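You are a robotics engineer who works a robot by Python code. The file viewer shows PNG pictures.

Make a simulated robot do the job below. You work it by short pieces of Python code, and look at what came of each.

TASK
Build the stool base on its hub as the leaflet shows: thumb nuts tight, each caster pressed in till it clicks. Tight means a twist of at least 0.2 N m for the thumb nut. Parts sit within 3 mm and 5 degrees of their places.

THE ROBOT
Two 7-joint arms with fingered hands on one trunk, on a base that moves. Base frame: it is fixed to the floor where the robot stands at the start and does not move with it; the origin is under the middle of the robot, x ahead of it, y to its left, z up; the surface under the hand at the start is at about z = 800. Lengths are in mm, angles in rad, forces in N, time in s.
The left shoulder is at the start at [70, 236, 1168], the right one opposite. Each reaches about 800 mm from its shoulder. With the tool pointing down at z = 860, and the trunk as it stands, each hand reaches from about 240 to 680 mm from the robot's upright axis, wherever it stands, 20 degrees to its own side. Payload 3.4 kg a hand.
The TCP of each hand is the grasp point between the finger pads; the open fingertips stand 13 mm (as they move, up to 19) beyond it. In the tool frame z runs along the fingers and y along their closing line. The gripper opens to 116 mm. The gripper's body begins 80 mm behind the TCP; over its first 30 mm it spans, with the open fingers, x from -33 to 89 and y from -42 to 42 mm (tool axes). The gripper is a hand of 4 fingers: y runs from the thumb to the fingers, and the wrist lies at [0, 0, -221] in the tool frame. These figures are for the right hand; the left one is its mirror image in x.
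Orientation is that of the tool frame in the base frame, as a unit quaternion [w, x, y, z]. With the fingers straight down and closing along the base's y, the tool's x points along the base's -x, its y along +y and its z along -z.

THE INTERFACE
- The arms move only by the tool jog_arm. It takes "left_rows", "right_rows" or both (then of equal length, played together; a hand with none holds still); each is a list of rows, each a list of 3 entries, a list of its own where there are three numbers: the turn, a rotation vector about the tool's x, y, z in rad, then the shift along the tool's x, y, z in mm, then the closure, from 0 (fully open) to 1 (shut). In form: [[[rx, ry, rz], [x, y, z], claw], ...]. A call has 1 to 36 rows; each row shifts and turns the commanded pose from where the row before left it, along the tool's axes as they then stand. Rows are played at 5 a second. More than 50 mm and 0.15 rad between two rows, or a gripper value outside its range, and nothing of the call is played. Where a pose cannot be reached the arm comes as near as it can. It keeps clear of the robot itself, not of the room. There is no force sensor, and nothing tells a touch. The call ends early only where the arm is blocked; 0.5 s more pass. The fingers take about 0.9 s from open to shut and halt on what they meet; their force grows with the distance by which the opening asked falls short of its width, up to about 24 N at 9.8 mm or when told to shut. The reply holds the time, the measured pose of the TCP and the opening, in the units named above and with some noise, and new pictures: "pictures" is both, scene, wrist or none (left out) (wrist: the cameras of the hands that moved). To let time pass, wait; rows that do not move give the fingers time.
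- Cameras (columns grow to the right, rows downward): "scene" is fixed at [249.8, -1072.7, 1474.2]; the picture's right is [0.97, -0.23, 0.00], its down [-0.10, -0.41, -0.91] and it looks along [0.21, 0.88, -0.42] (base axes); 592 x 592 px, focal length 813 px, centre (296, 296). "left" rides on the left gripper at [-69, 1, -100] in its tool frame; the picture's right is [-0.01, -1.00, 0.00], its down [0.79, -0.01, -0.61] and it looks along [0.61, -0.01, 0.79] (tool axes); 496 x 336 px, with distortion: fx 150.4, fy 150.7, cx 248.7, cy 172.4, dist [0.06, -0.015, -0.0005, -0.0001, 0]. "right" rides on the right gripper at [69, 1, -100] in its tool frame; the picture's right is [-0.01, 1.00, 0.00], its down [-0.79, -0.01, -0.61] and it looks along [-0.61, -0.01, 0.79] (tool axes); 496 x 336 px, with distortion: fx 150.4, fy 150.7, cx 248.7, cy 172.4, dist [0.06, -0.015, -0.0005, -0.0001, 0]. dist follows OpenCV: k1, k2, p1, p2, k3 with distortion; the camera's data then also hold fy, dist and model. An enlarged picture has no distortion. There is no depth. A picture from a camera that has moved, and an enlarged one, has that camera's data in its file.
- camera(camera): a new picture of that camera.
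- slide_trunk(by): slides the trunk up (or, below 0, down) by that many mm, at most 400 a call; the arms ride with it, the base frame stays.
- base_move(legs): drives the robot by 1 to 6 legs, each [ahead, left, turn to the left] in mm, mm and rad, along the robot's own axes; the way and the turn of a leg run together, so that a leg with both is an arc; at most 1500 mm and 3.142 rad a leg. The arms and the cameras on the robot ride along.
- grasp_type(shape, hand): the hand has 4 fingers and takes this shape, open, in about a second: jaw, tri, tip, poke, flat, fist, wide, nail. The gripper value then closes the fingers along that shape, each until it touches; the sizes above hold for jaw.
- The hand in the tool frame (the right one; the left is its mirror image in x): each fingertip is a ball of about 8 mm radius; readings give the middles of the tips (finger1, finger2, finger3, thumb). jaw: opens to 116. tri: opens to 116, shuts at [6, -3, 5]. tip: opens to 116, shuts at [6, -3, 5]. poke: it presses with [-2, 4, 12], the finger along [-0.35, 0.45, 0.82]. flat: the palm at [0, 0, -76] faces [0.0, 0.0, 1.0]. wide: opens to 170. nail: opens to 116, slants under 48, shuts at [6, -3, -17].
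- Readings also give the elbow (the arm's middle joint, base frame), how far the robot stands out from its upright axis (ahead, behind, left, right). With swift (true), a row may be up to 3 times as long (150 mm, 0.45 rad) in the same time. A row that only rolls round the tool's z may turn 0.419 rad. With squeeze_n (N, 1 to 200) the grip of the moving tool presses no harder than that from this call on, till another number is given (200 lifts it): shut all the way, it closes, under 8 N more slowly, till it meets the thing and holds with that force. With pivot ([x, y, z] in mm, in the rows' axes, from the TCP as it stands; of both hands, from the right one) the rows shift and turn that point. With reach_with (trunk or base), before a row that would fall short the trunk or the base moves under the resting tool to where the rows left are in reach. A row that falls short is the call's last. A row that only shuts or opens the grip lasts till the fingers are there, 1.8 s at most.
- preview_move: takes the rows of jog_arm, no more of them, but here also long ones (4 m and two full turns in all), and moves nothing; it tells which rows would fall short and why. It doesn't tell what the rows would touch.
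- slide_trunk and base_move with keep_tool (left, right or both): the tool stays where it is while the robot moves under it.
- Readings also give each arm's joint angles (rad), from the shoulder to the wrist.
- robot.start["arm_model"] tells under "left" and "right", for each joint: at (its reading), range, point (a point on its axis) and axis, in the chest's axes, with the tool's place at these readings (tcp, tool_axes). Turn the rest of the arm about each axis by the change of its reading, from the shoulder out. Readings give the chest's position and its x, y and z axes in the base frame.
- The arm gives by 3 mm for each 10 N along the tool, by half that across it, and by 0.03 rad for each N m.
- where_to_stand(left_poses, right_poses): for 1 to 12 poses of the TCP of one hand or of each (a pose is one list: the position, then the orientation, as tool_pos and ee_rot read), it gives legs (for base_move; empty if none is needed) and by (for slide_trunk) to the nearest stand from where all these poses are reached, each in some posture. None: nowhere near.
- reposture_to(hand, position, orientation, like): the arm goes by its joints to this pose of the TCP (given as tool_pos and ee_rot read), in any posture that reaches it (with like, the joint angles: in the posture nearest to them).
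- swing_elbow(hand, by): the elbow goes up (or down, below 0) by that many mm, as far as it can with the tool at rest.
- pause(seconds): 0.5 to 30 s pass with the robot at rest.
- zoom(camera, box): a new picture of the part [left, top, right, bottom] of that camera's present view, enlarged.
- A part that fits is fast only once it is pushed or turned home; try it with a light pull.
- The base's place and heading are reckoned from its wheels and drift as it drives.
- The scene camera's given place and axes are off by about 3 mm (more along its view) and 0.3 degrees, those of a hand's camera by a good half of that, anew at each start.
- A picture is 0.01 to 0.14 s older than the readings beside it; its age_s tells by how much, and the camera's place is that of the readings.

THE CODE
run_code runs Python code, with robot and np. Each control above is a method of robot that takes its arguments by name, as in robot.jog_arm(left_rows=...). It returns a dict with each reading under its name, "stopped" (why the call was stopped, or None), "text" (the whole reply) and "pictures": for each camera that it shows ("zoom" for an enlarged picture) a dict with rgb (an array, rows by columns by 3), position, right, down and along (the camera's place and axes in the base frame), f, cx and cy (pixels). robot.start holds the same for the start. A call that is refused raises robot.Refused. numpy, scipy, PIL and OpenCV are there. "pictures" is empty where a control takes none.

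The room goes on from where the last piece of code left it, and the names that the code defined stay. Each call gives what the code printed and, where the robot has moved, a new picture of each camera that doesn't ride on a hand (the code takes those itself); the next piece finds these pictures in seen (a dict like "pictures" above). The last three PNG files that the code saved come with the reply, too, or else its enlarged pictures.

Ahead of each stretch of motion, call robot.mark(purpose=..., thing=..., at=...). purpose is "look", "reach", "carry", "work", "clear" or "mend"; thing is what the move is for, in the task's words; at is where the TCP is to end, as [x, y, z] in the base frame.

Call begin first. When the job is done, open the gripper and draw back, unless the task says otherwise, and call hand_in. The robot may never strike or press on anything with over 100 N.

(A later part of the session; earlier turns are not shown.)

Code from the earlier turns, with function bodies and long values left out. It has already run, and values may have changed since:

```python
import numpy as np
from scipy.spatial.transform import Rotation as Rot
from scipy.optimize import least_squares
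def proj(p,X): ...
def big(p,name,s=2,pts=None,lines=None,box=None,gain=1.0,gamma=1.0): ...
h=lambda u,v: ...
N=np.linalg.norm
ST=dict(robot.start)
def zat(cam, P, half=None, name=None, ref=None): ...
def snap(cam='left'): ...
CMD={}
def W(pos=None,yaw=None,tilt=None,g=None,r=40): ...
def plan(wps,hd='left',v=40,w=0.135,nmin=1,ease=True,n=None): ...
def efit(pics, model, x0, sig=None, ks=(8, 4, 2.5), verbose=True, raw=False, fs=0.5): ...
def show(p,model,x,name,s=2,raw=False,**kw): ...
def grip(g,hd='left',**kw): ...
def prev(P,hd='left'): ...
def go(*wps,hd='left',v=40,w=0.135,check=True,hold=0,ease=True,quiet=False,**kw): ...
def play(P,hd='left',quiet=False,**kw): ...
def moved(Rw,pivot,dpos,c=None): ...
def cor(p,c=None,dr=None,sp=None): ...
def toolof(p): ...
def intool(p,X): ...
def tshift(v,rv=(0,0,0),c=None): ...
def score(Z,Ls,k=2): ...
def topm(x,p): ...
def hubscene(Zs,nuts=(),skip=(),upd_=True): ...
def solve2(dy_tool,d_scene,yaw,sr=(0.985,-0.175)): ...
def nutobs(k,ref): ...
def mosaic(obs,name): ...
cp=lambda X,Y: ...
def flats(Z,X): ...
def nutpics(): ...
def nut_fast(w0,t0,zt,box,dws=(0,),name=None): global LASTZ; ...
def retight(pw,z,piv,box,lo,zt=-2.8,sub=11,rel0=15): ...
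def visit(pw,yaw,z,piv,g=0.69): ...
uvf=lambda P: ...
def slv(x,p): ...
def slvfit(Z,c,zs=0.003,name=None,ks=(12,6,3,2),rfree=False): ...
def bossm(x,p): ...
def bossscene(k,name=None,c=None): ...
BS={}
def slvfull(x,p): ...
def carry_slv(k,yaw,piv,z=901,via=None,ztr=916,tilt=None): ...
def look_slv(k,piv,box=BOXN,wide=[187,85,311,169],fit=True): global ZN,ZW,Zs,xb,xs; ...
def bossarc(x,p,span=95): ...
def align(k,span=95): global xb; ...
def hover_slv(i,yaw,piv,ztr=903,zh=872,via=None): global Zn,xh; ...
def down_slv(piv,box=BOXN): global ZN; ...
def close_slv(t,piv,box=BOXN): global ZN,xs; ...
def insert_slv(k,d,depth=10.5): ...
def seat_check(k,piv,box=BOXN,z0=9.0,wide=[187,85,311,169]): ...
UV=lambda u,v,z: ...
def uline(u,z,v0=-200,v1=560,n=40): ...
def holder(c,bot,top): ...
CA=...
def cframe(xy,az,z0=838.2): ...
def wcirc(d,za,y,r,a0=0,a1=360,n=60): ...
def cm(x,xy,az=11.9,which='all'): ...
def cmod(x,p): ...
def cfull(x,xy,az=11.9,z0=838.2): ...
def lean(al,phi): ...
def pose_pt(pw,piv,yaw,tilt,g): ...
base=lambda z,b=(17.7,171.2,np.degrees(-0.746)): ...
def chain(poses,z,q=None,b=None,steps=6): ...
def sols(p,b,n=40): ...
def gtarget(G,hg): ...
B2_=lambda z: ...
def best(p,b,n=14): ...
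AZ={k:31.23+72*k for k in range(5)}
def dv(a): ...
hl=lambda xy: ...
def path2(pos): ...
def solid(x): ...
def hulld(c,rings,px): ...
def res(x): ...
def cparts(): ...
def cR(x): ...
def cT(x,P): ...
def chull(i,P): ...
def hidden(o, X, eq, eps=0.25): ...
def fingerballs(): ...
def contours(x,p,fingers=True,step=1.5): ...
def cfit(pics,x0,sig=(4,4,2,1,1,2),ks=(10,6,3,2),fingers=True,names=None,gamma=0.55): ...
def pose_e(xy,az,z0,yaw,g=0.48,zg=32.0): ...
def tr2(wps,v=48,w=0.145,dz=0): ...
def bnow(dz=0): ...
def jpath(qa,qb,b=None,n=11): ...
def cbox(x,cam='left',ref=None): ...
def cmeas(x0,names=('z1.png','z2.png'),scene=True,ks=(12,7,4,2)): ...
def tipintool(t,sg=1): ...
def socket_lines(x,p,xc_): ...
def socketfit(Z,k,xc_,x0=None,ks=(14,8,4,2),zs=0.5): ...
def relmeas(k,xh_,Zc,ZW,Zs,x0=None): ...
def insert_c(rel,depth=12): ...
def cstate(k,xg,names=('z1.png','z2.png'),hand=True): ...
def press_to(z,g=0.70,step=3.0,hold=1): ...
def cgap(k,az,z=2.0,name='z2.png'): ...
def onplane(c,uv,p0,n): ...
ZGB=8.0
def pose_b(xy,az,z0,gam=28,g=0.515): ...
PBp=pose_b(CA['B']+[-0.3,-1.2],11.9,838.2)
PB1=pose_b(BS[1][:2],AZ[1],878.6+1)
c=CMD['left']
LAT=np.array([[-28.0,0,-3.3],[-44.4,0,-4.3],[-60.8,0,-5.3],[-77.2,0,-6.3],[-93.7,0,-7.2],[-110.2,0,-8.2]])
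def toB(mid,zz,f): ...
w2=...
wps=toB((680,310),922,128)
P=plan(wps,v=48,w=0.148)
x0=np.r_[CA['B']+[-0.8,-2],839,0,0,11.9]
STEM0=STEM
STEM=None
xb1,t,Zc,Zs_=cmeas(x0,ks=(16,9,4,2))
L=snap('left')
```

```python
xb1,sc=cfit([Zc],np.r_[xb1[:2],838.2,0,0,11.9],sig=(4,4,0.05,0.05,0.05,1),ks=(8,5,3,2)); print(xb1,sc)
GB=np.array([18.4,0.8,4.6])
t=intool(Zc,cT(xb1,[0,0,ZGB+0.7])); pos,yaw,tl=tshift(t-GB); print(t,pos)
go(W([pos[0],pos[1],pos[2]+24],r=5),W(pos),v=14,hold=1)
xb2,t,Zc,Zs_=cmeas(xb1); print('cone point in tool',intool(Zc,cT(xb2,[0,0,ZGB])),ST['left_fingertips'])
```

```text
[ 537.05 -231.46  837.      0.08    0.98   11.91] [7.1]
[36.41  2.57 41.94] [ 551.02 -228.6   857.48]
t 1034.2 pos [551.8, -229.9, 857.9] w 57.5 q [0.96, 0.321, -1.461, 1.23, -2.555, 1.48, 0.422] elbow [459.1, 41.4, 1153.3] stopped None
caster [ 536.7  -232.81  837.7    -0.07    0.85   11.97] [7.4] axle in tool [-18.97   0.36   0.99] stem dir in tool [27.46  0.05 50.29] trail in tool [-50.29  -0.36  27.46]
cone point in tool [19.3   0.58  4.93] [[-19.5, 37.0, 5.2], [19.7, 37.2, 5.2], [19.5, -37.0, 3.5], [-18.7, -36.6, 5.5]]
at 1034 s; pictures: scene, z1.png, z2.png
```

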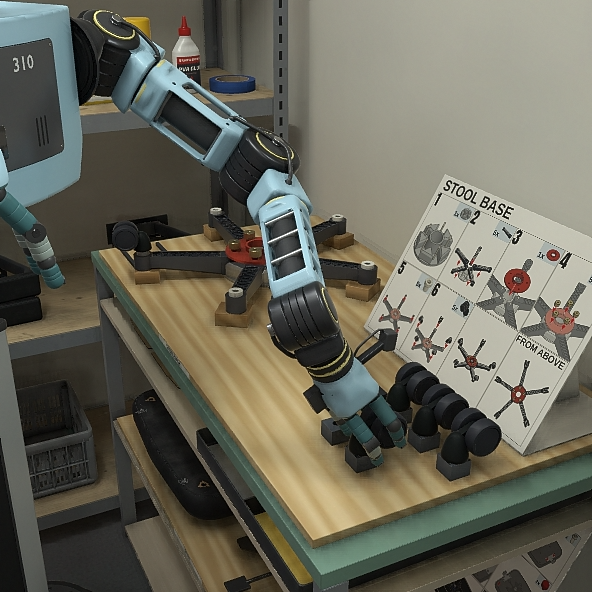

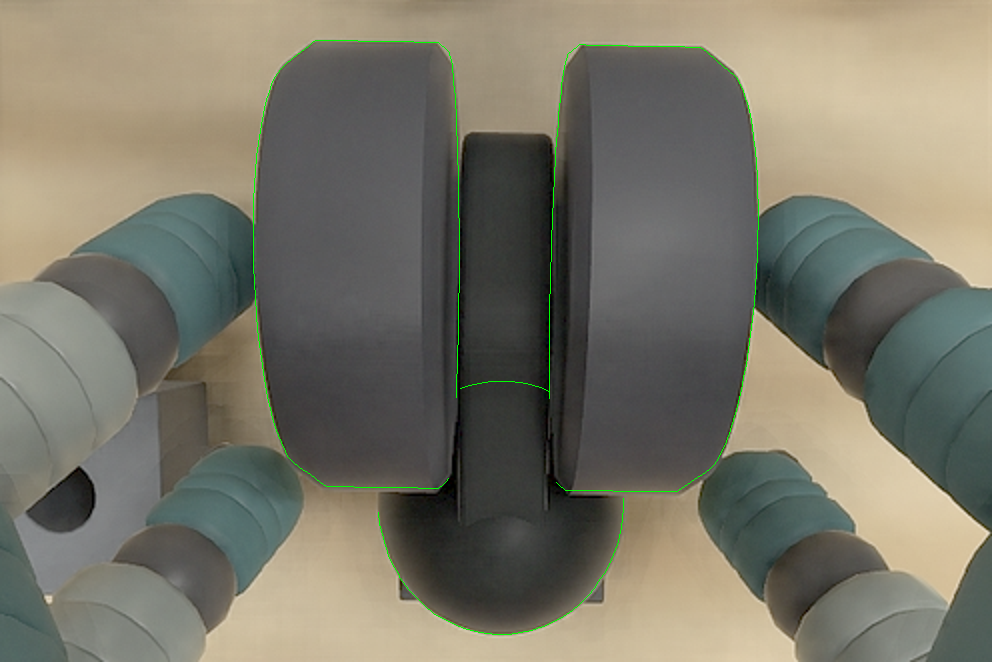

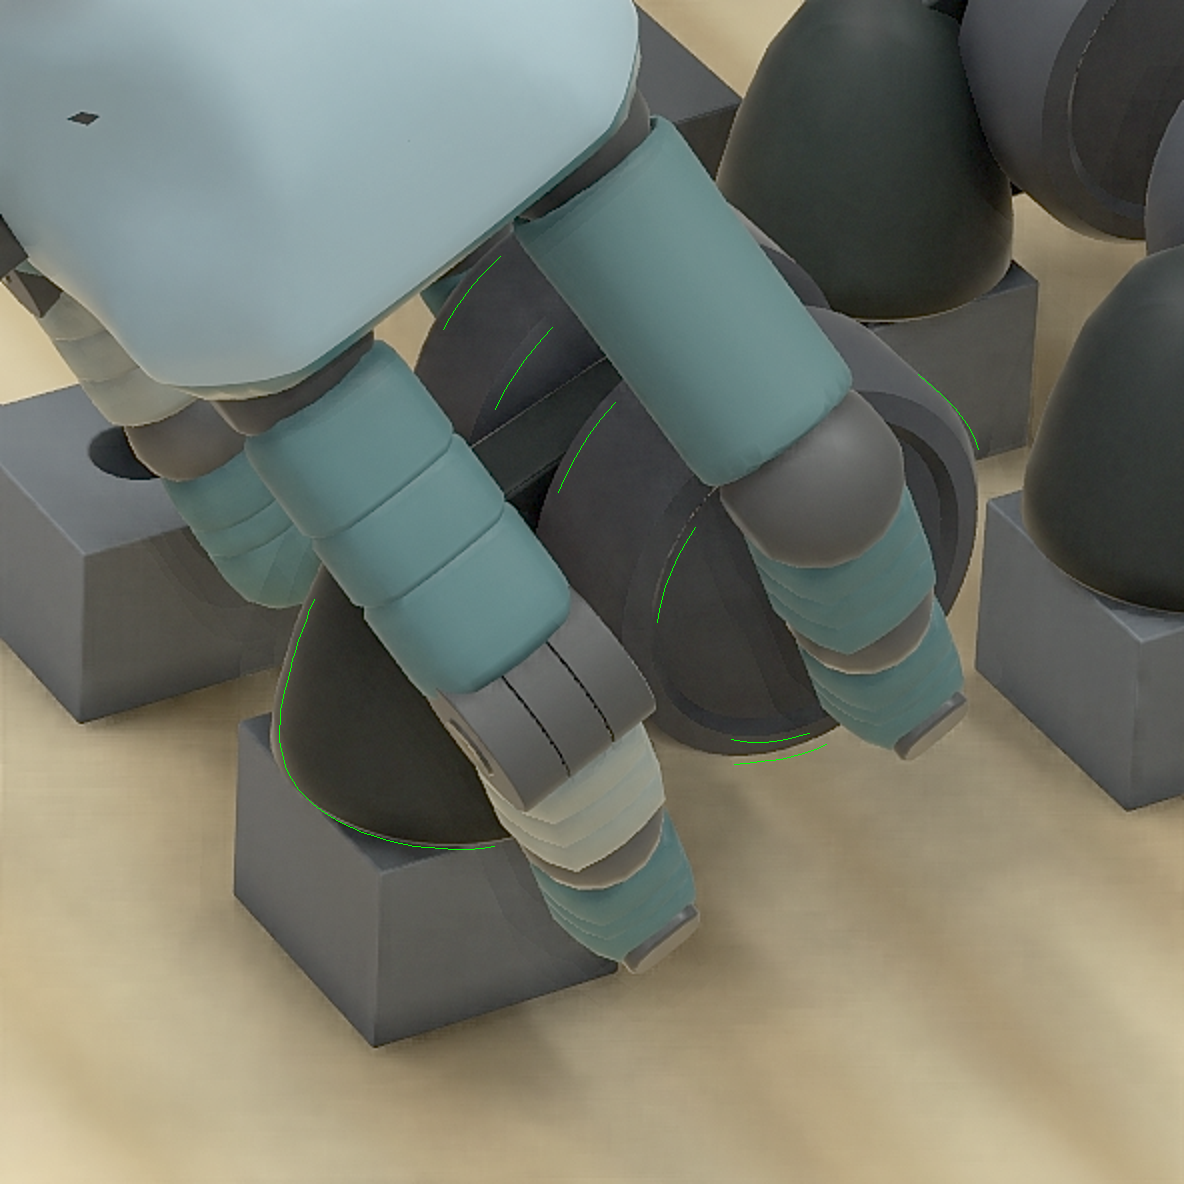

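```python
GBC=0.765
pos,yaw,tl=tshift([0.9,-0.2,0.2]); play(np.array([np.r_[pos,yaw,tl,0.515],np.r_[pos,yaw,tl,GBC]]))
print(ST['left_fingertips'])
xb3,t,Zc,Zs_=cmeas(xb2); print('cone point in tool',intool(Zc,cT(xb3,[0,0,ZGB])))
```

```text
t 1035.4 pos [551.9, -229.5, 856.7] w 39.0 q [0.958, 0.321, -1.463, 1.229, -2.557, 1.478, 0.424] elbow [459.1, 41.4, 1153.3] stopped None
[[-18.7, 30.3, 4.7], [18.8, 21.8, 2.1], [18.0, -21.3, 2.5], [-18.9, -27.8, 4.1]]
caster [ 536.04 -231.98  839.11    0.35    0.39   12.39] [6.0] axle in tool [-19.66   2.06  -0.69] stem dir in tool [26.94  0.5  50.57] trail in tool [-50.57   0.17  26.94]
cone point in tool [18.57  2.16  3.64]
at 1035 s; pictures: scene, z1.png, z2.png
```

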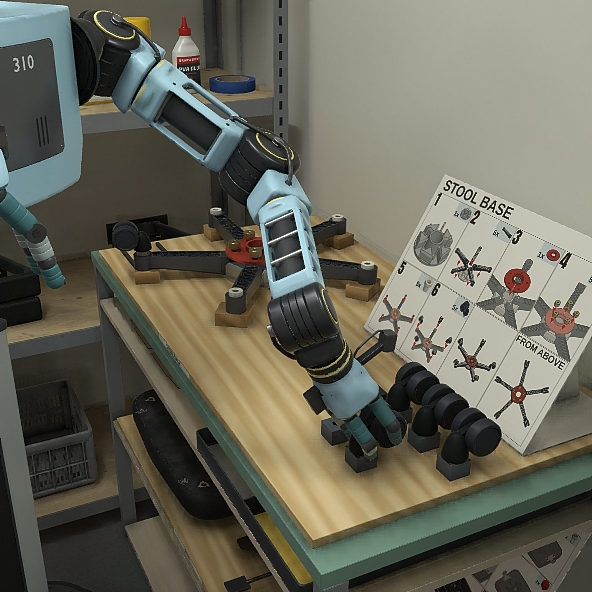

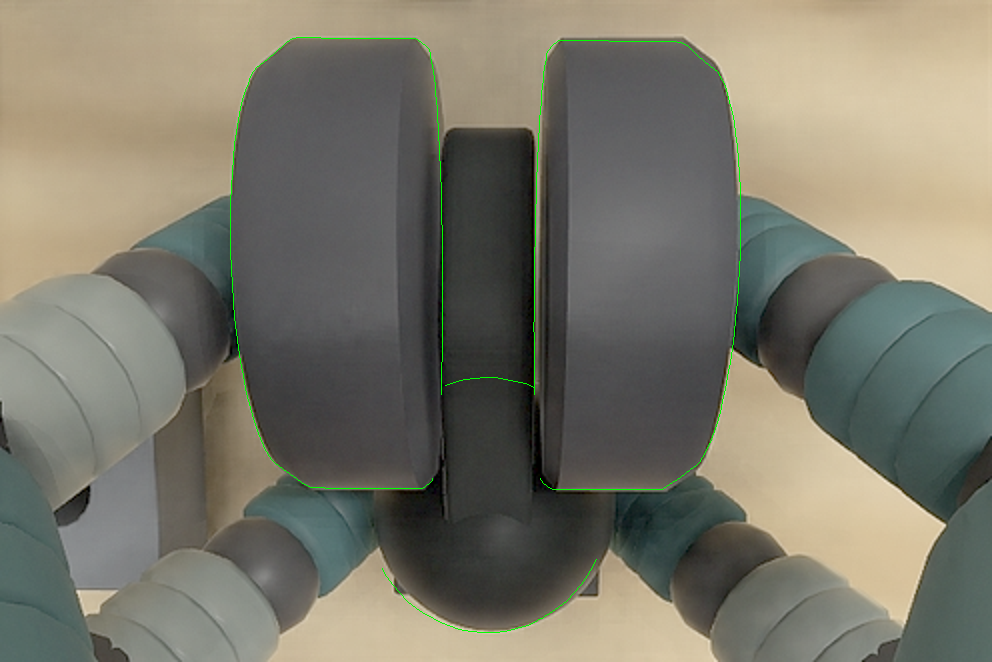

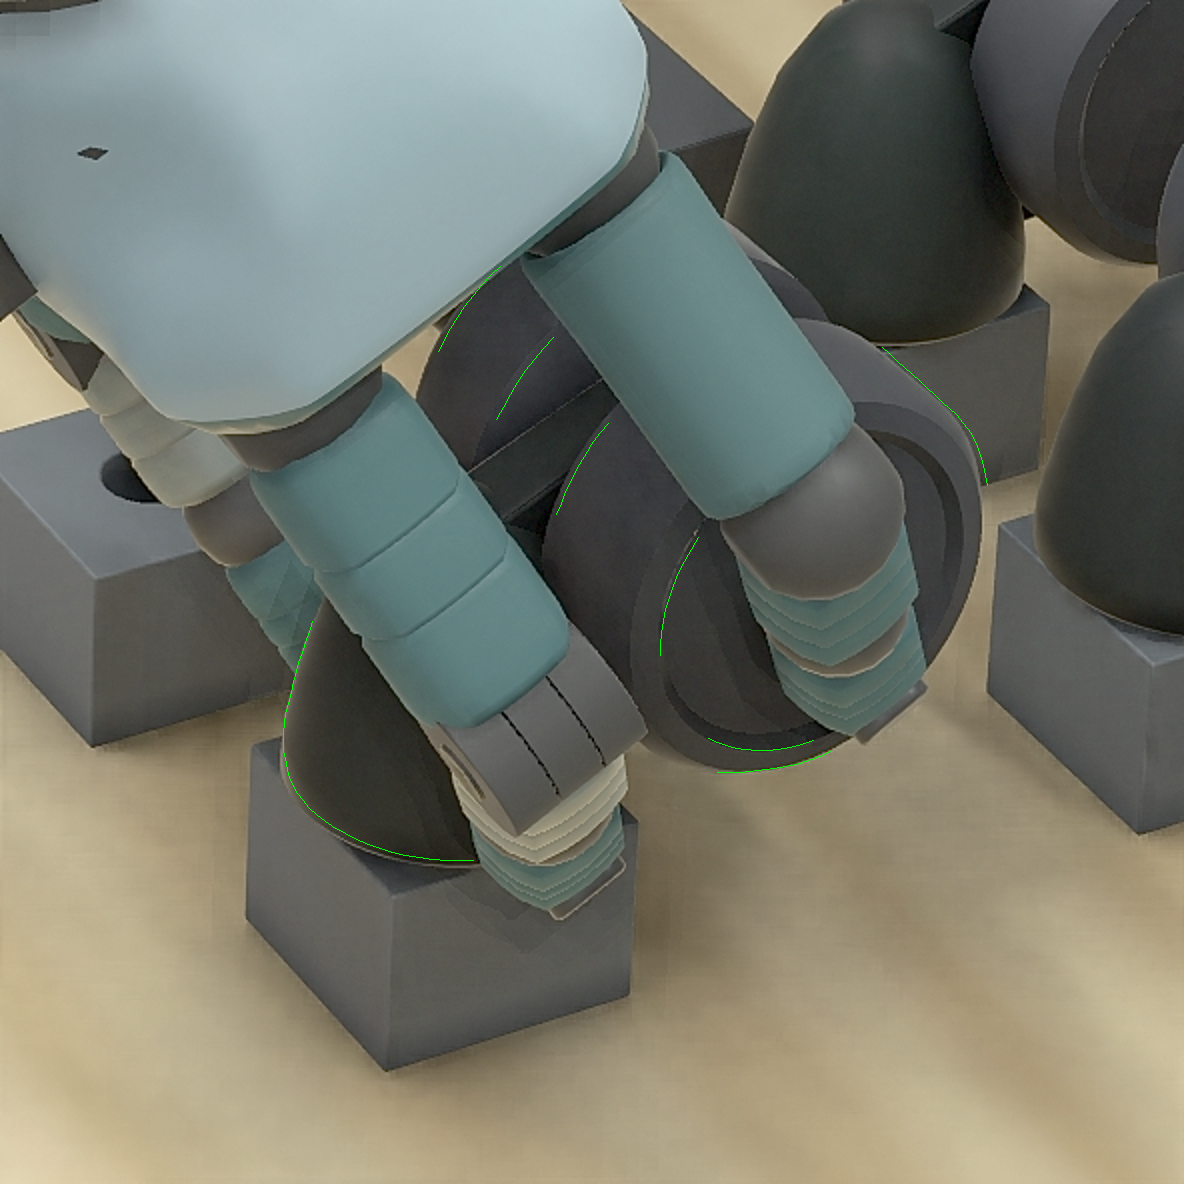

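```python
grip(0.82)
xb3,t,Zc,Zs_=cmeas(xb3); print('cone point in tool',intool(Zc,cT(xb3,[0,0,ZGB])))
```

```text
t 1035.8 pos [551.9, -229.5, 856.7] w 39.0 q [0.958, 0.321, -1.463, 1.23, -2.557, 1.478, 0.424] elbow [459.1, 41.4, 1153.3] stopped None
[[-18.7, 30.3, 4.7], [18.8, 21.8, 2.1], [18.0, -21.3, 2.5], [-18.9, -27.8, 4.1]]
caster [ 536.5  -232.17  838.82    0.52   -0.11   13.23] [5.9] axle in tool [-19.76   2.13  -0.65] stem dir in tool [26.47  0.57 50.81] trail in tool [-50.81   1.    26.46]
cone point in tool [18.42  1.8   4.04]
at 1036 s; pictures: scene, z1.png, z2.png
```

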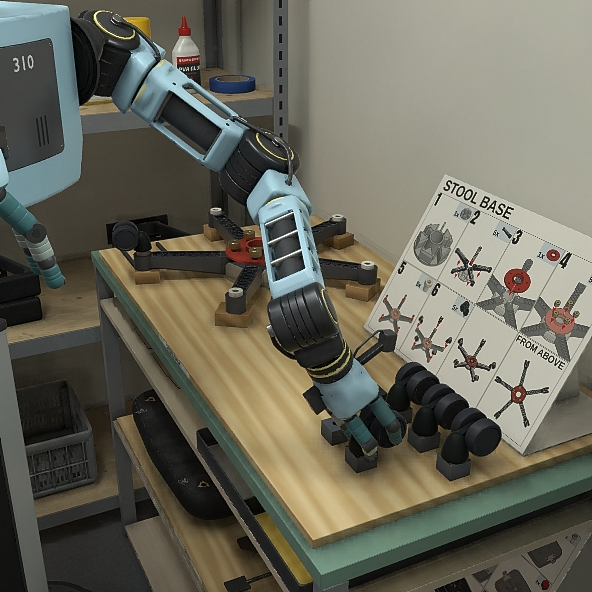

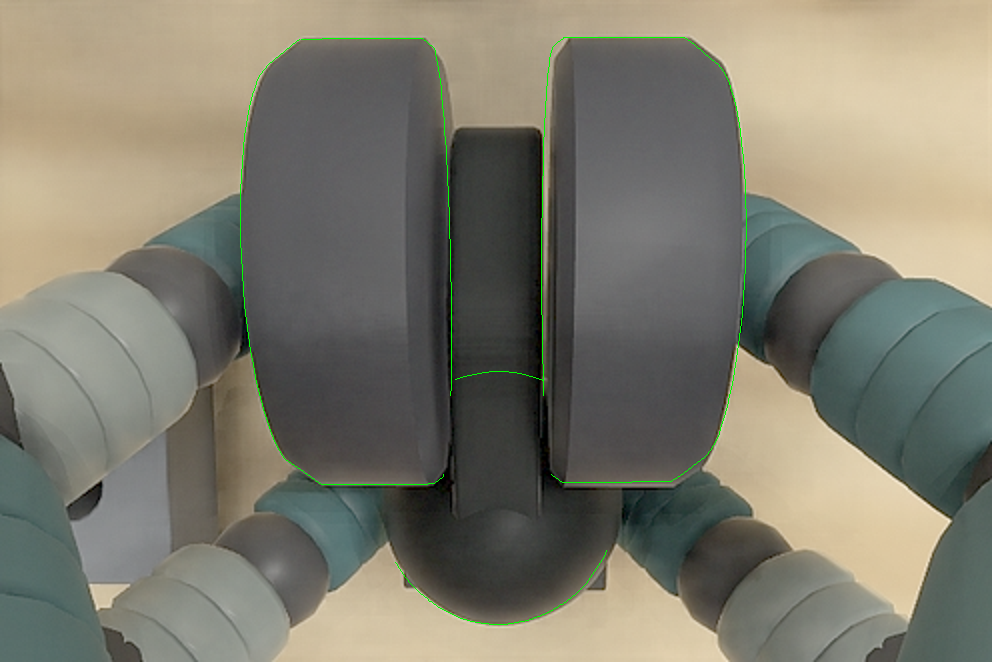

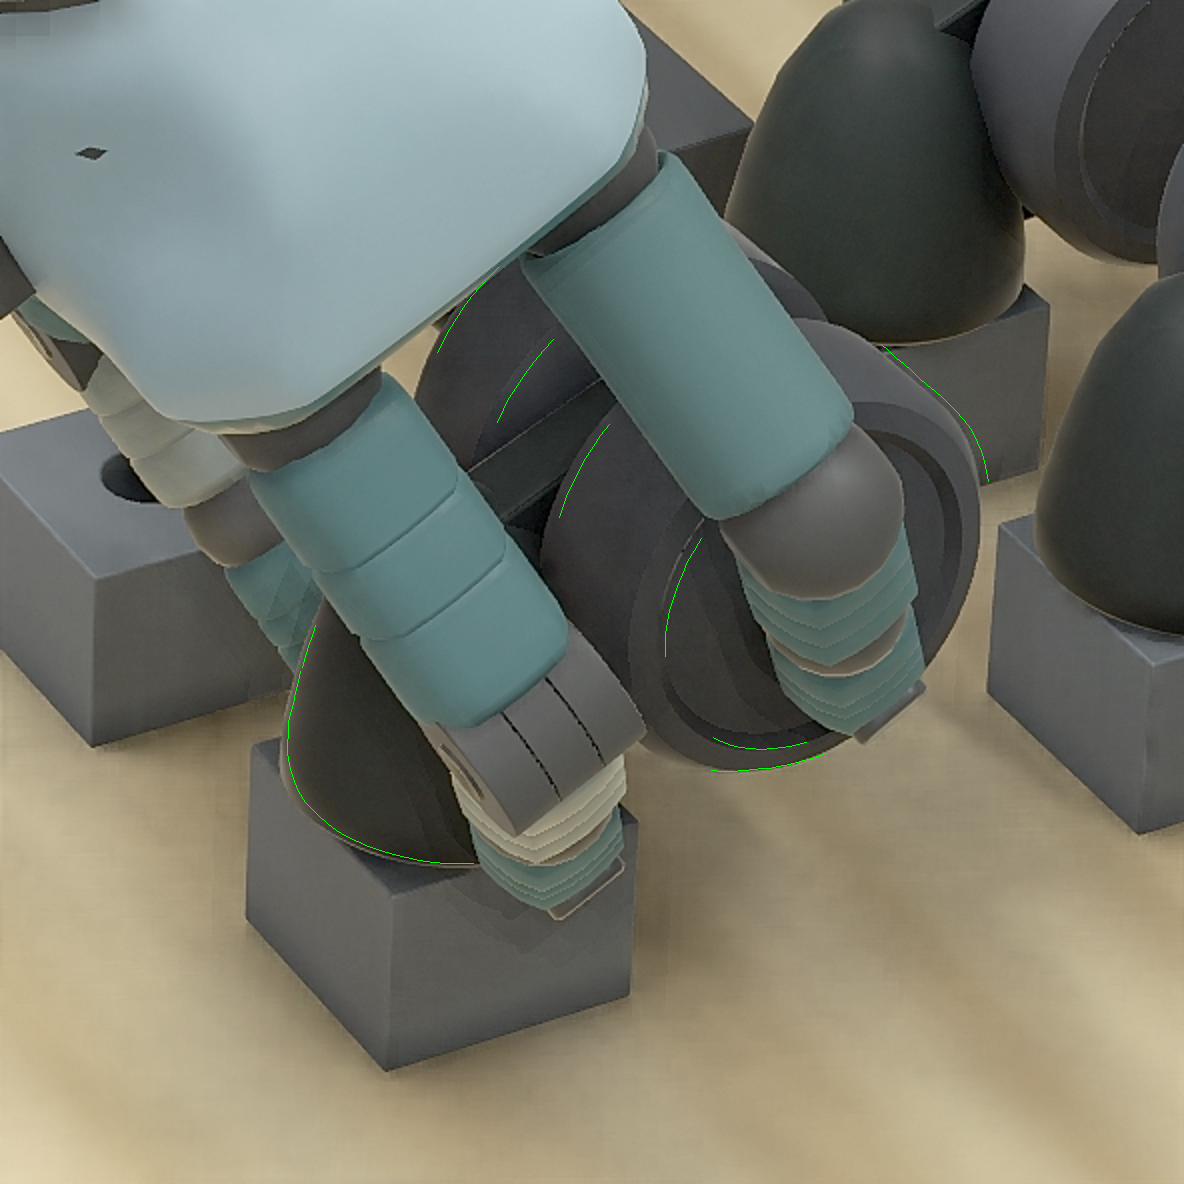

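```python
STEM=STEM0
def lifted(wps,rises=(4,12,24,40),v=44,w=0.14,hold=1):
    c=CMD['left'].copy(); P0=np.array([np.r_[c[:2],c[2]+r_,c[3:]] for r_ in rises]); CMD['left']=P0[-1].copy()
    try: P1=plan(wps,v=v,w=w)
    finally: CMD['left']=c
    return np.r_[P0,P1,np.repeat(P1[-1:],hold,0)]
TIPB=np.array([18.6,1.5,3.8])+30.6*np.array([np.sin(np.radians(28)),0,np.cos(np.radians(28))])
Y1=AZ[1]-0.5; HB=pose_pt(BS[1]+[1.0,-1.0,8+8],TIPB,Y1,lean(28,Y1),0.80); print(HB)
c=CMD['left']
P=lifted([W(c[:3]+[0,0,85],g=0.80,r=25),W(UV(605,120,955),yaw=58,tilt=lean(28,58),r=140),W(HB[:3]+[0,0,22],yaw=Y1,tilt=HB[4:6],r=12),W(HB[:3])]); print(len(P),prev(P)); assert len(P)<=36 and prev(P).startswith('every')
robot.mark(purpose='carry',thing='caster',at=[float(HB[0]),float(HB[1]),float(HB[2]-29.6)])
play(P); print(ST['left_fingertips'])
x0=np.r_[BS[1]+[0,0,16+22.6],0,0,AZ[1]]
xb5,t5,Zc5,Zs5=cmeas(x0,ks=(16,9,4,2)); print('cone point in tool',intool(Zc5,cT(xb5,[0,0,ZGB])))
L=snap('left'); Rk=Rot.from_euler('z',AZ[1],degrees=True); LW=Rk.apply(LAT)+BS[1]; ZW=zat('left',LW[:4],ref=L); big(cor(ZW),'z3.png',2,gamma=0.6,pts=LW)
```

```text
[489.02 680.16 929.29 102.73  27.31   6.17   0.8 ]
29 every row is in reach
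t 1043.0 pos [486.6, 678.8, 928.9] w 39.7 q [1.054, 1.984, -2.389, 1.052, -1.136, 0.599, -0.033] elbow [367.2, 398.7, 1326.5] stopped None
[[-19.8, 29.2, 4.2], [18.9, 22.2, 3.2], [18.0, -21.3, 2.5], [-18.9, -27.8, 4.1]]
caster [487.24 666.95 907.12   4.18   1.59 103.02] [6.1] axle in tool [-19.29   1.25  -0.23] stem dir in tool [22.91  0.29 52.52] trail in tool [-52.52   0.39  22.91]
cone point in tool [18.48  1.15  7.07]
at 1043 s; pictures: scene, z1.png, z2.png, z3.png
```

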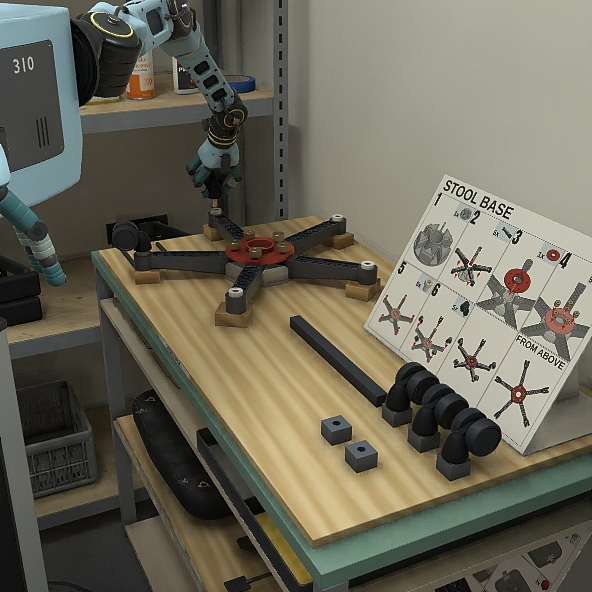

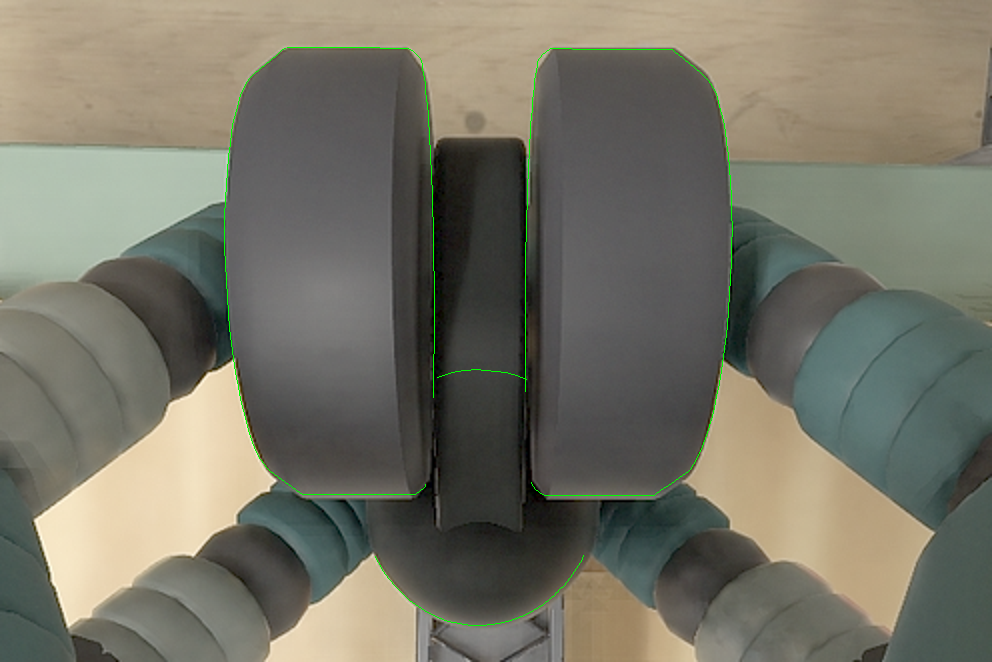

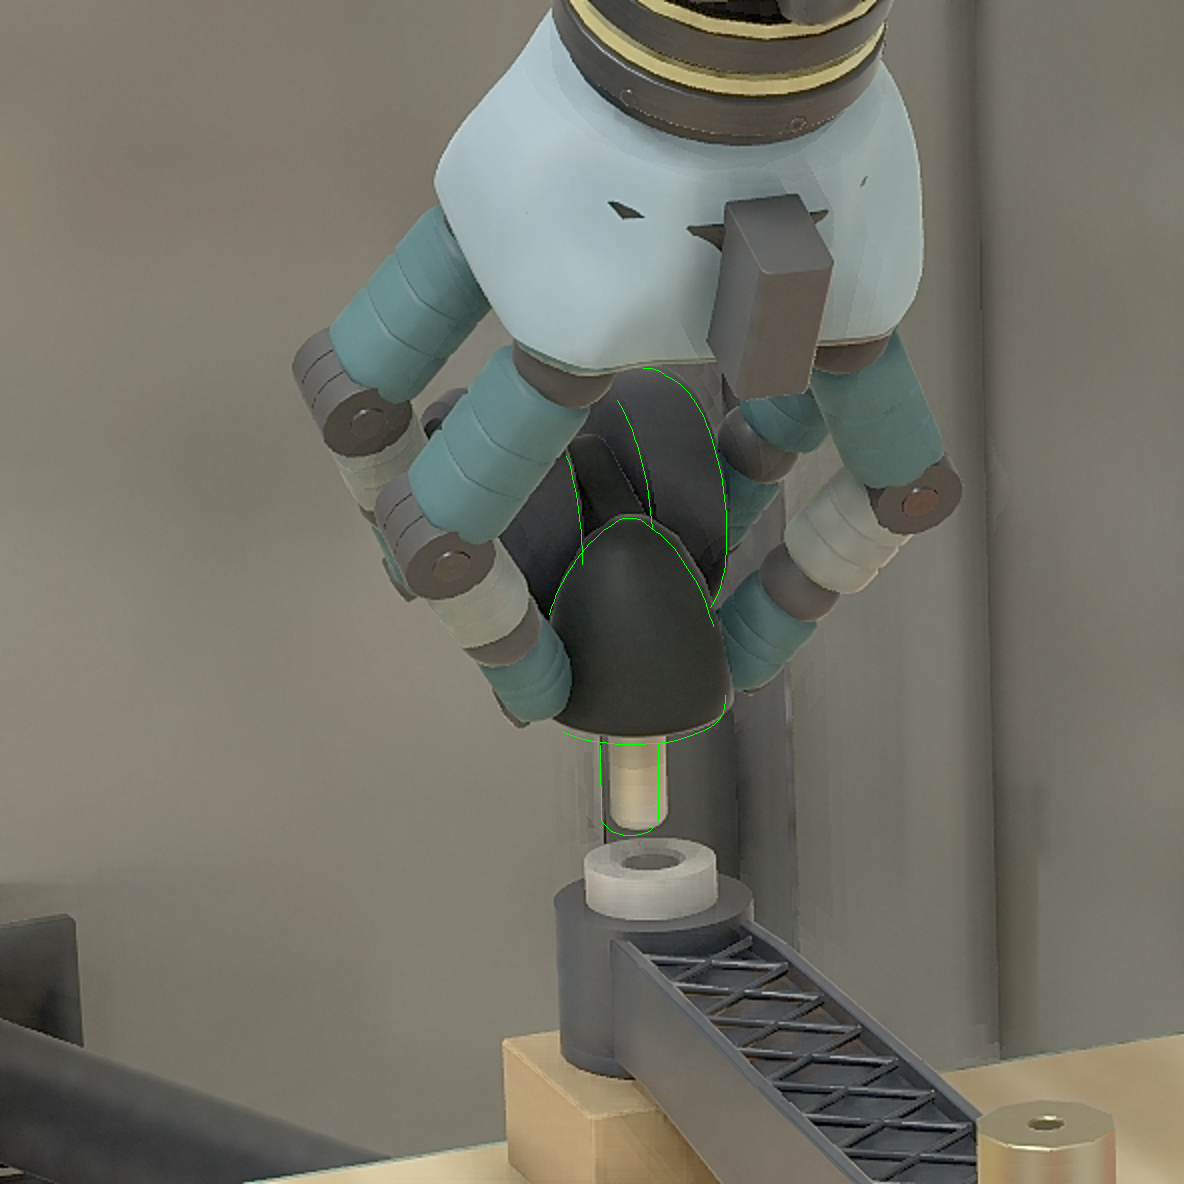

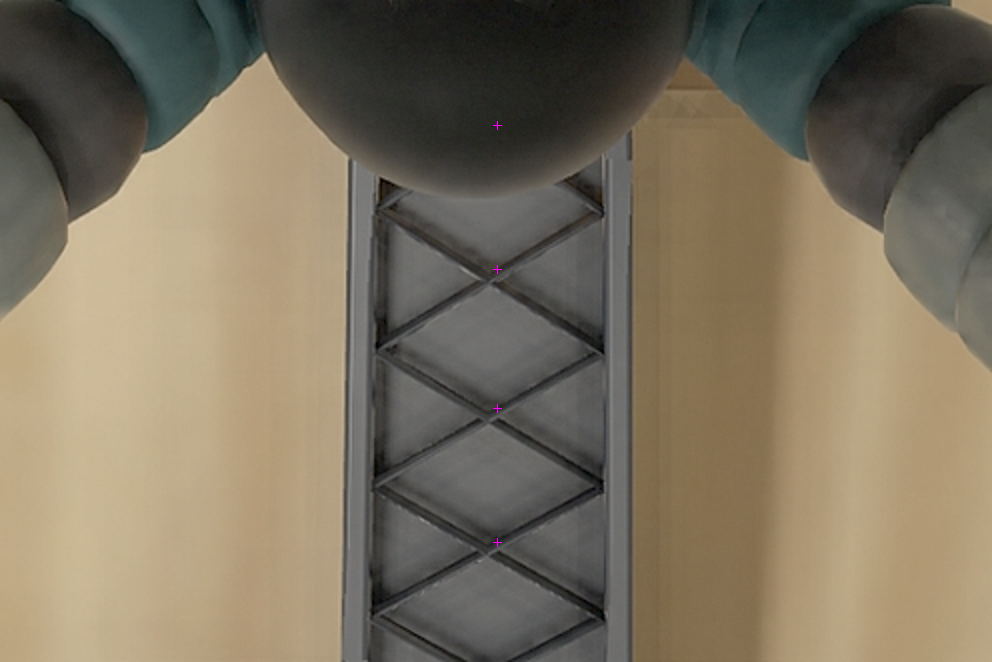

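```python
def cfit2(Zc,Zs,x0,off0=(0,0,0),ks=(8,5,3,2),names=None):
    x=np.r_[x0,off0]
    for kk in (ks[:2],ks[2:]):
        sh=lambda x,p:x[:6]+(np.r_[x[6:9],0,0,0] if p['cam']=='scene' else 0)
        C={id(p):contours(sh(x,p),p) for p in (Zc,Zs)}; m=lambda x,p:[cT(sh(x,p),l) for l in C[id(p)]]
        x=efit([Zc,Zs],m,x,sig=[4,4,3,3,3,3,2,2,2],ks=kk,verbose=False)
    print('joint',x,[round(score(p,m(x,p)),1) for p in (Zc,Zs)])
    if names:
        show(Zc,m,x,names[0],gamma=0.55); u,v=proj(cor(Zs),x[:3]+[0,0,10])[0].astype(int); big(cor(Zs),names[1],3.6,box=(u-165,v-190,u+165,v+140),gamma=0.6,lines=m(x,Zs))
    return x
xj=cfit2(Zc5,Zs5,xb5,off0=(1.2,0,0.5),names=('z1.png','z2.png'))
def latboss(ZW,k,pxs,idx):
    Rk=Rot.from_euler('z',AZ[k],degrees=True); c=cor(ZW); uv=np.array([h(*p) for p in pxs])
    s=least_squares(lambda b:np.r_[(proj(c,Rk.apply(LAT[idx])+b)-uv).ravel(),(b[2]-BS[k][2])/0.7],BS[k].copy()); print('lattice boss',s.x-BS[k],np.abs(s.fun).max().round(2)); return s.x
bh=latboss(ZW,1,[(492,281),(491,417),(489,552)],[1,2,3])
bs,s2,l2=socketfit(Zs5,1,xj[:6]+np.r_[xj[6:],0,0,0],ks=(5,4,3,2),zs=0.05); print(bs-BS[1],s2)
def combine(xj,bh,bs,Zc,Zs,sh=0.6,sr=1.5):
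    tip=cT(xj[:6],[0,0,-22.6]); rh=tip-bh-[0,0,8]; rs=tip+xj[6:9]-bs-[0,0,8]
    dh=bh-cor(Zc)['position']; dh/=N(dh); ds=bs-cor(Zs)['position']; ds/=N(ds)
    Ph=(np.eye(3)-np.outer(dh,dh))/sh**2+np.outer(dh,dh)/sr**2; Ps=(np.eye(3)-np.outer(ds,ds))/0.25**2
    rel=np.linalg.solve(Ph+Ps,Ph@rh+Ps@rs); print('hand',rh,'scene',rs,'-> rel',rel); return rel
rel=combine(xj,bh,bs,Zc5,Zs5)
print('tilt in caster axes (about trail, about axle)',Rot.from_euler('z',-AZ[1],degrees=True).apply([xj[3],xj[4],0]))
```

```text
joint [487.85 666.51 907.62   3.07   0.8  103.28  -0.33  -4.97   2.62] [6.4, 7.0]
lattice boss [-0.43 -1.33 -0.13] 0.86
[0.25 0.17 0.01] 8.305479049682617
hand [-1.82  2.5   6.58] scene [-2.84 -3.97  9.07] -> rel [-1.85  2.54  6.8 ]
tilt in caster axes (about trail, about axle) [ 0.08 -3.18  0.  ]
at 1043 s; pictures: z1.png, z2.png
```

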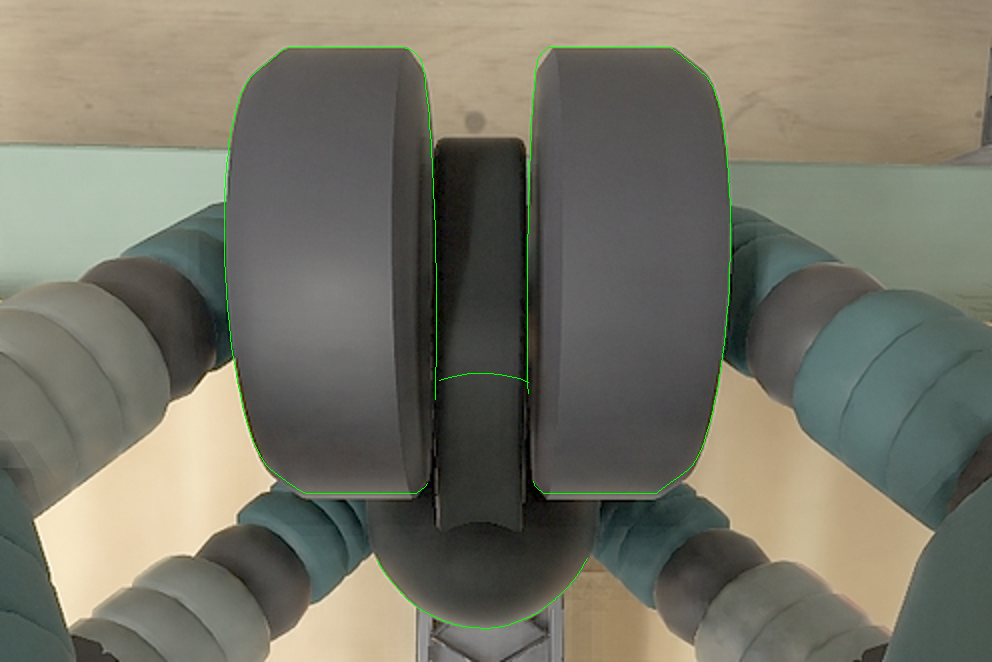

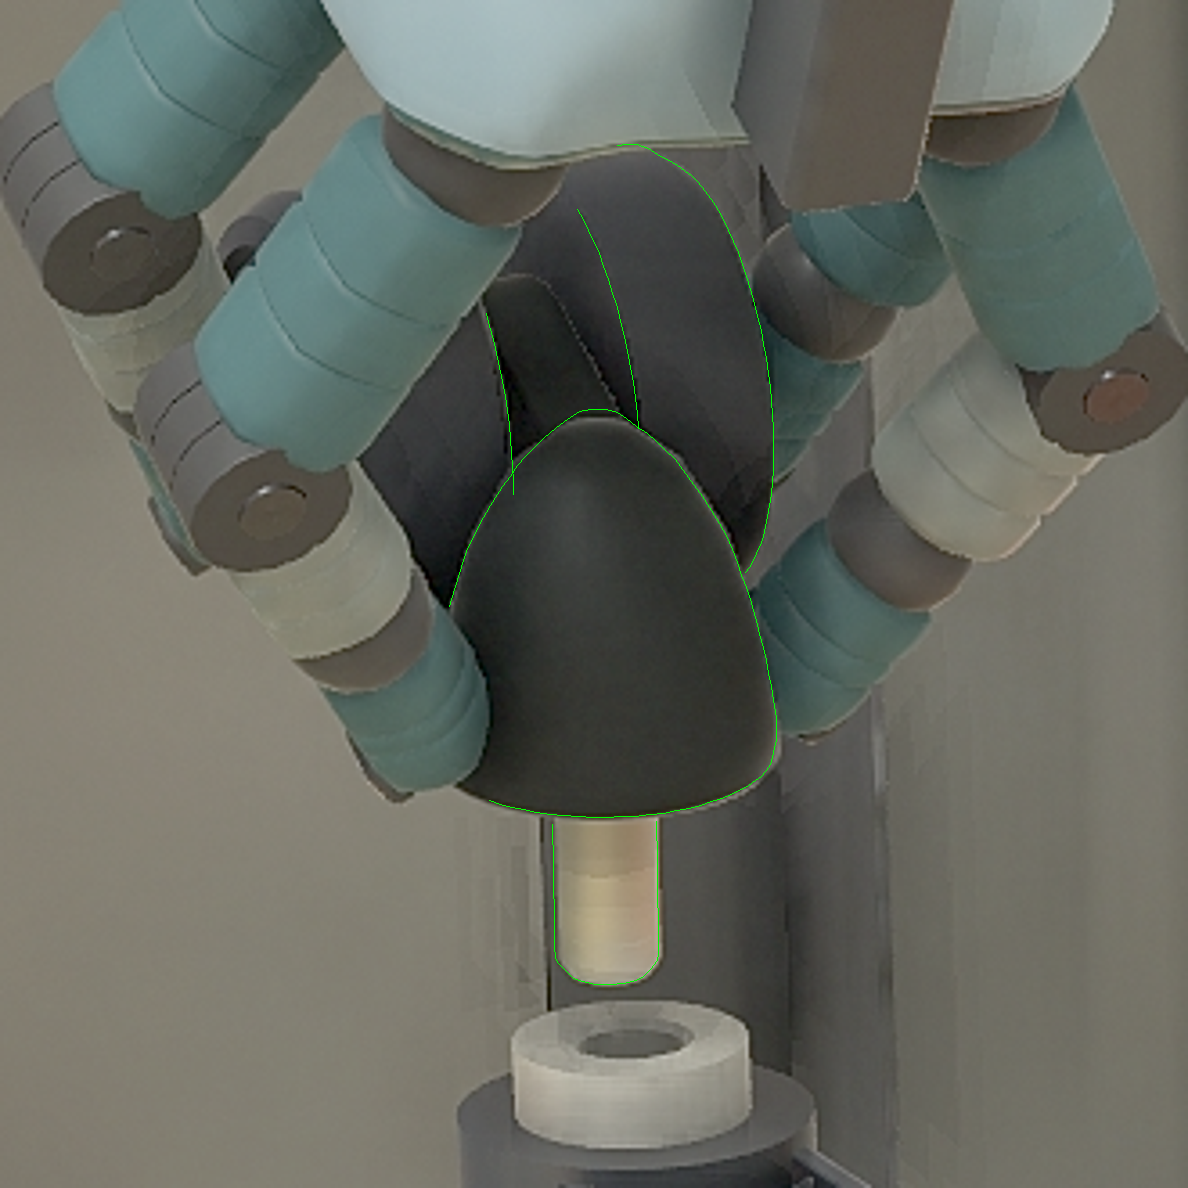

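```python
def insert_rot(rel,rv,tipw,Zc,depth=12):
    c=CMD['left'].copy(); piv=c[:3]+(tipw-toolof(Zc)[0]); Rw=Rot.from_rotvec(np.radians(rv))
    p1,yaw,tl=moved(Rw,piv,[-rel[0],-rel[1],-(rel[2]-2.3)])
    s1=np.r_[p1,yaw,tl,c[6]]; mid=(c+s1)/2
    zs=[0,0.8,2.6,5.5,2.3+depth*0.55,2.3+depth*0.85,2.3+depth,2.3+depth]
    P=np.array([mid]+[s1-np.r_[0,0,f,0,0,0,0] for f in zs]); tx=prev(P); assert tx.startswith('every'),tx
    play(P); return p1[2]-2.3-22.6
rv=Rot.from_euler('z',AZ[1],degrees=True).apply([0,4.0,0])
zseat=insert_rot(rel+[0,0.2,-0.3],rv,cT(xj[:6],[0,0,-22.6]),Zc5); print(zseat,ST['left_fingertips'])
g_,xg,Zg=cgap(1,AZ[1],z=10.6)
xh_,t,Zc,_=cmeas(xg+np.r_[bh-BS[1],0,0,0],names=('z1.png',None),scene=False); print('cone point in tool',intool(Zc,cT(xh_,[0,0,ZGB])))
```

```text
t 1044.9 pos [488.2, 680.5, 909.7] w 39.3 q [1.292, 1.976, -2.557, 0.92, -1.031, 0.644, -0.201] elbow [362.5, 402.5, 1303.0] stopped None
899.2594787563474 [[-19.8, 29.2, 4.2], [18.9, 22.2, 3.2], [19.5, -20.0, 2.0], [-18.9, -27.8, 4.1]]
gap 11.70 side 0.22 angles [  0.15   0.02 103.61] score [6.3] boss [ 0.36 -0.26 -0.01] | cmd z 909.9 read z 909.7
caster [489.14 665.6  888.58   0.68   0.75 102.98] [6.4] axle in tool [-19.31   1.26  -0.21] stem dir in tool [22.54  0.32 52.68] trail in tool [-52.68   0.32  22.54]
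cone point in tool [18.41  1.21  7.36]
at 1045 s; pictures: scene, z2.png, z1.png
```

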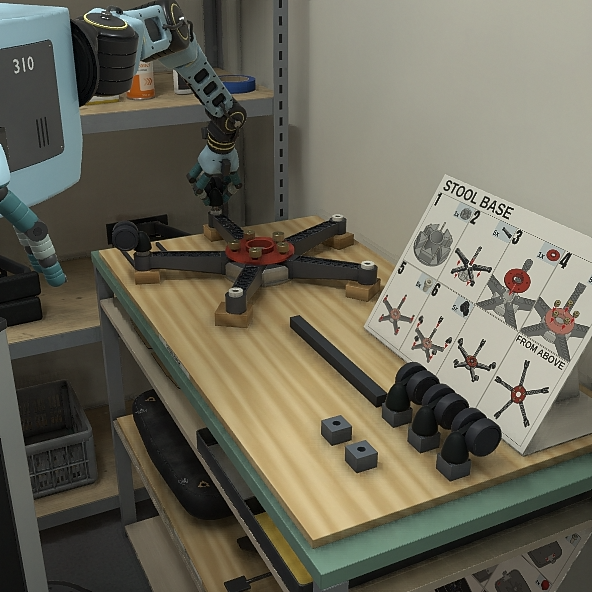

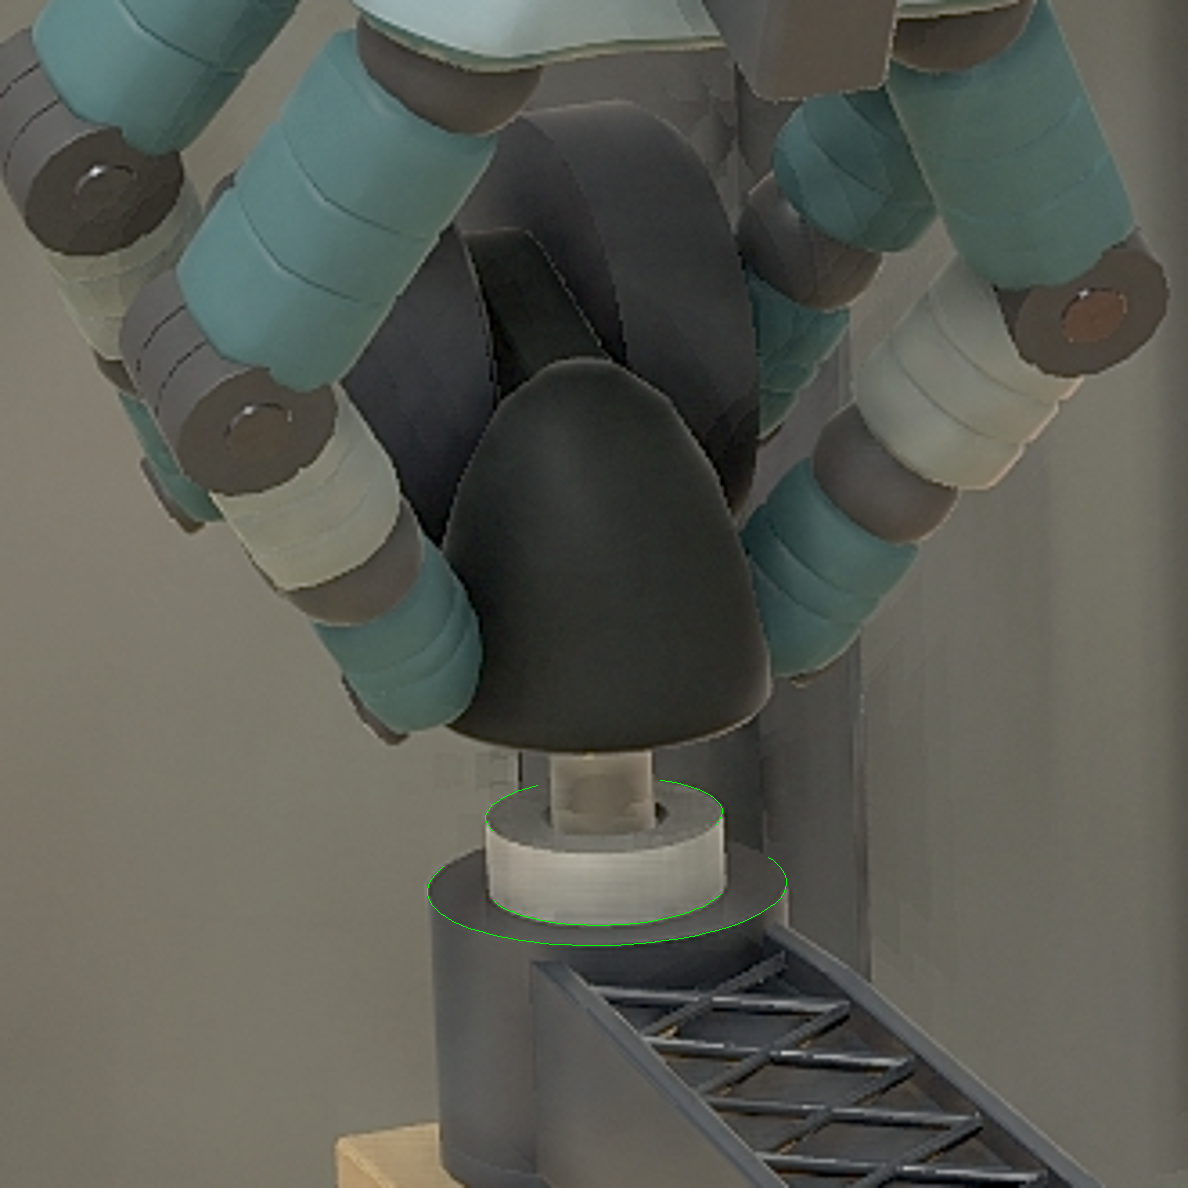

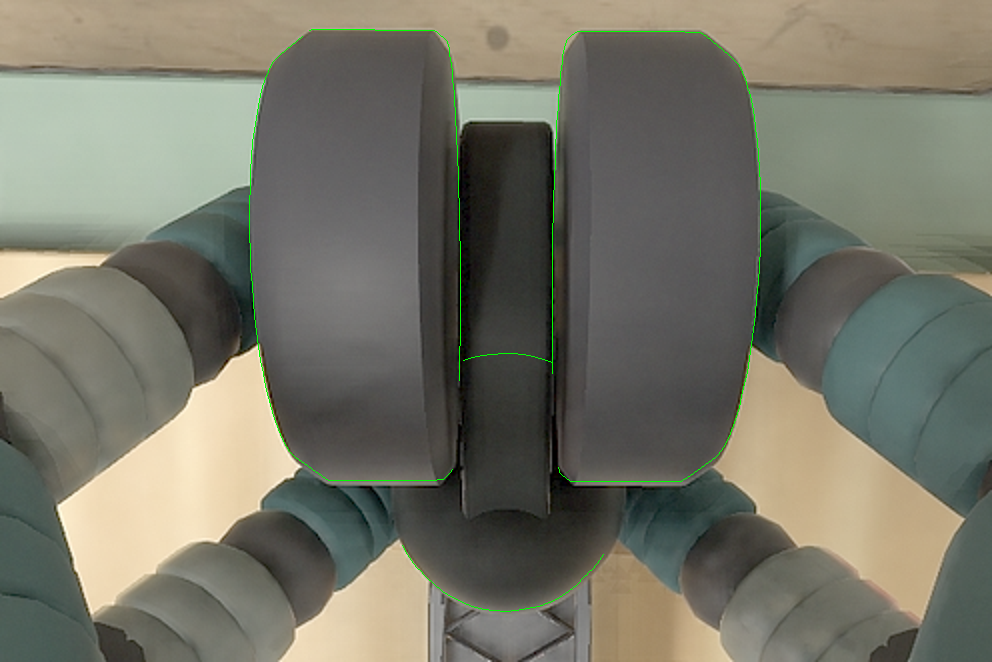

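```python
def press2(zc,over,g,az=None,side=0.0,step=3.0,hold=1):
    c=CMD['left'].copy(); z=zc-over; n=int(np.ceil(abs(z-c[2])/step)); P=[]
    for i in range(n):
        zi=c[2]+(z-c[2])*(i+1)/n; xy=XY0+(dv(az)[:2]*side*max(0,zc-zi) if side else 0); P.append(np.r_[xy,zi,c[3:6],g])
    P=np.array(P+[P[-1]]*hold); tx=prev(P); assert tx.startswith('every'),tx
    r=play(P); print(r['left_fingertips']); return r
XY0=CMD['left'][:2].copy(); zc=899.2
robot.mark(purpose='work',thing='caster',at=[float(XY0[0]),float(XY0[1]),zc])
press2(zc,9.5,0.84,AZ[1],0.19)
g_,xg,Zg=cgap(1,AZ[1],z=2)
xh_,t,Zc,_=cmeas(xg+np.r_[bh-BS[1],0,0,0],names=('z1.png',None),scene=False); print('cone point in tool',intool(Zc,cT(xh_,[0,0,ZGB])))
```

```text
t 1046.8 pos [488.9, 679.1, 898.4] w 39.9 q [1.634, 2.08, -2.552, 0.838, -1.408, 0.768, -0.143] elbow [337.4, 409.3, 1273.1] stopped None
[[-19.8, 29.2, 4.2], [19.2, 20.7, 2.7], [18.9, -21.3, 1.8], [-18.9, -27.8, 4.1]]
gap 1.54 side 0.17 angles [  1.16   0.25 104.1 ] score [5.2] boss [ 0.29 -0.17 -0.  ] | cmd z 889.7 read z 898.4
caster [488.5  664.89 879.67   0.37   0.39 103.21] [7.2] axle in tool [-19.73   0.85  -1.16] stem dir in tool [23.46  0.21 52.28] trail in tool [-52.28   0.5   23.46]
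cone point in tool [18.11  0.66  5.75]
at 1047 s; pictures: scene, z2.png, z1.png
```

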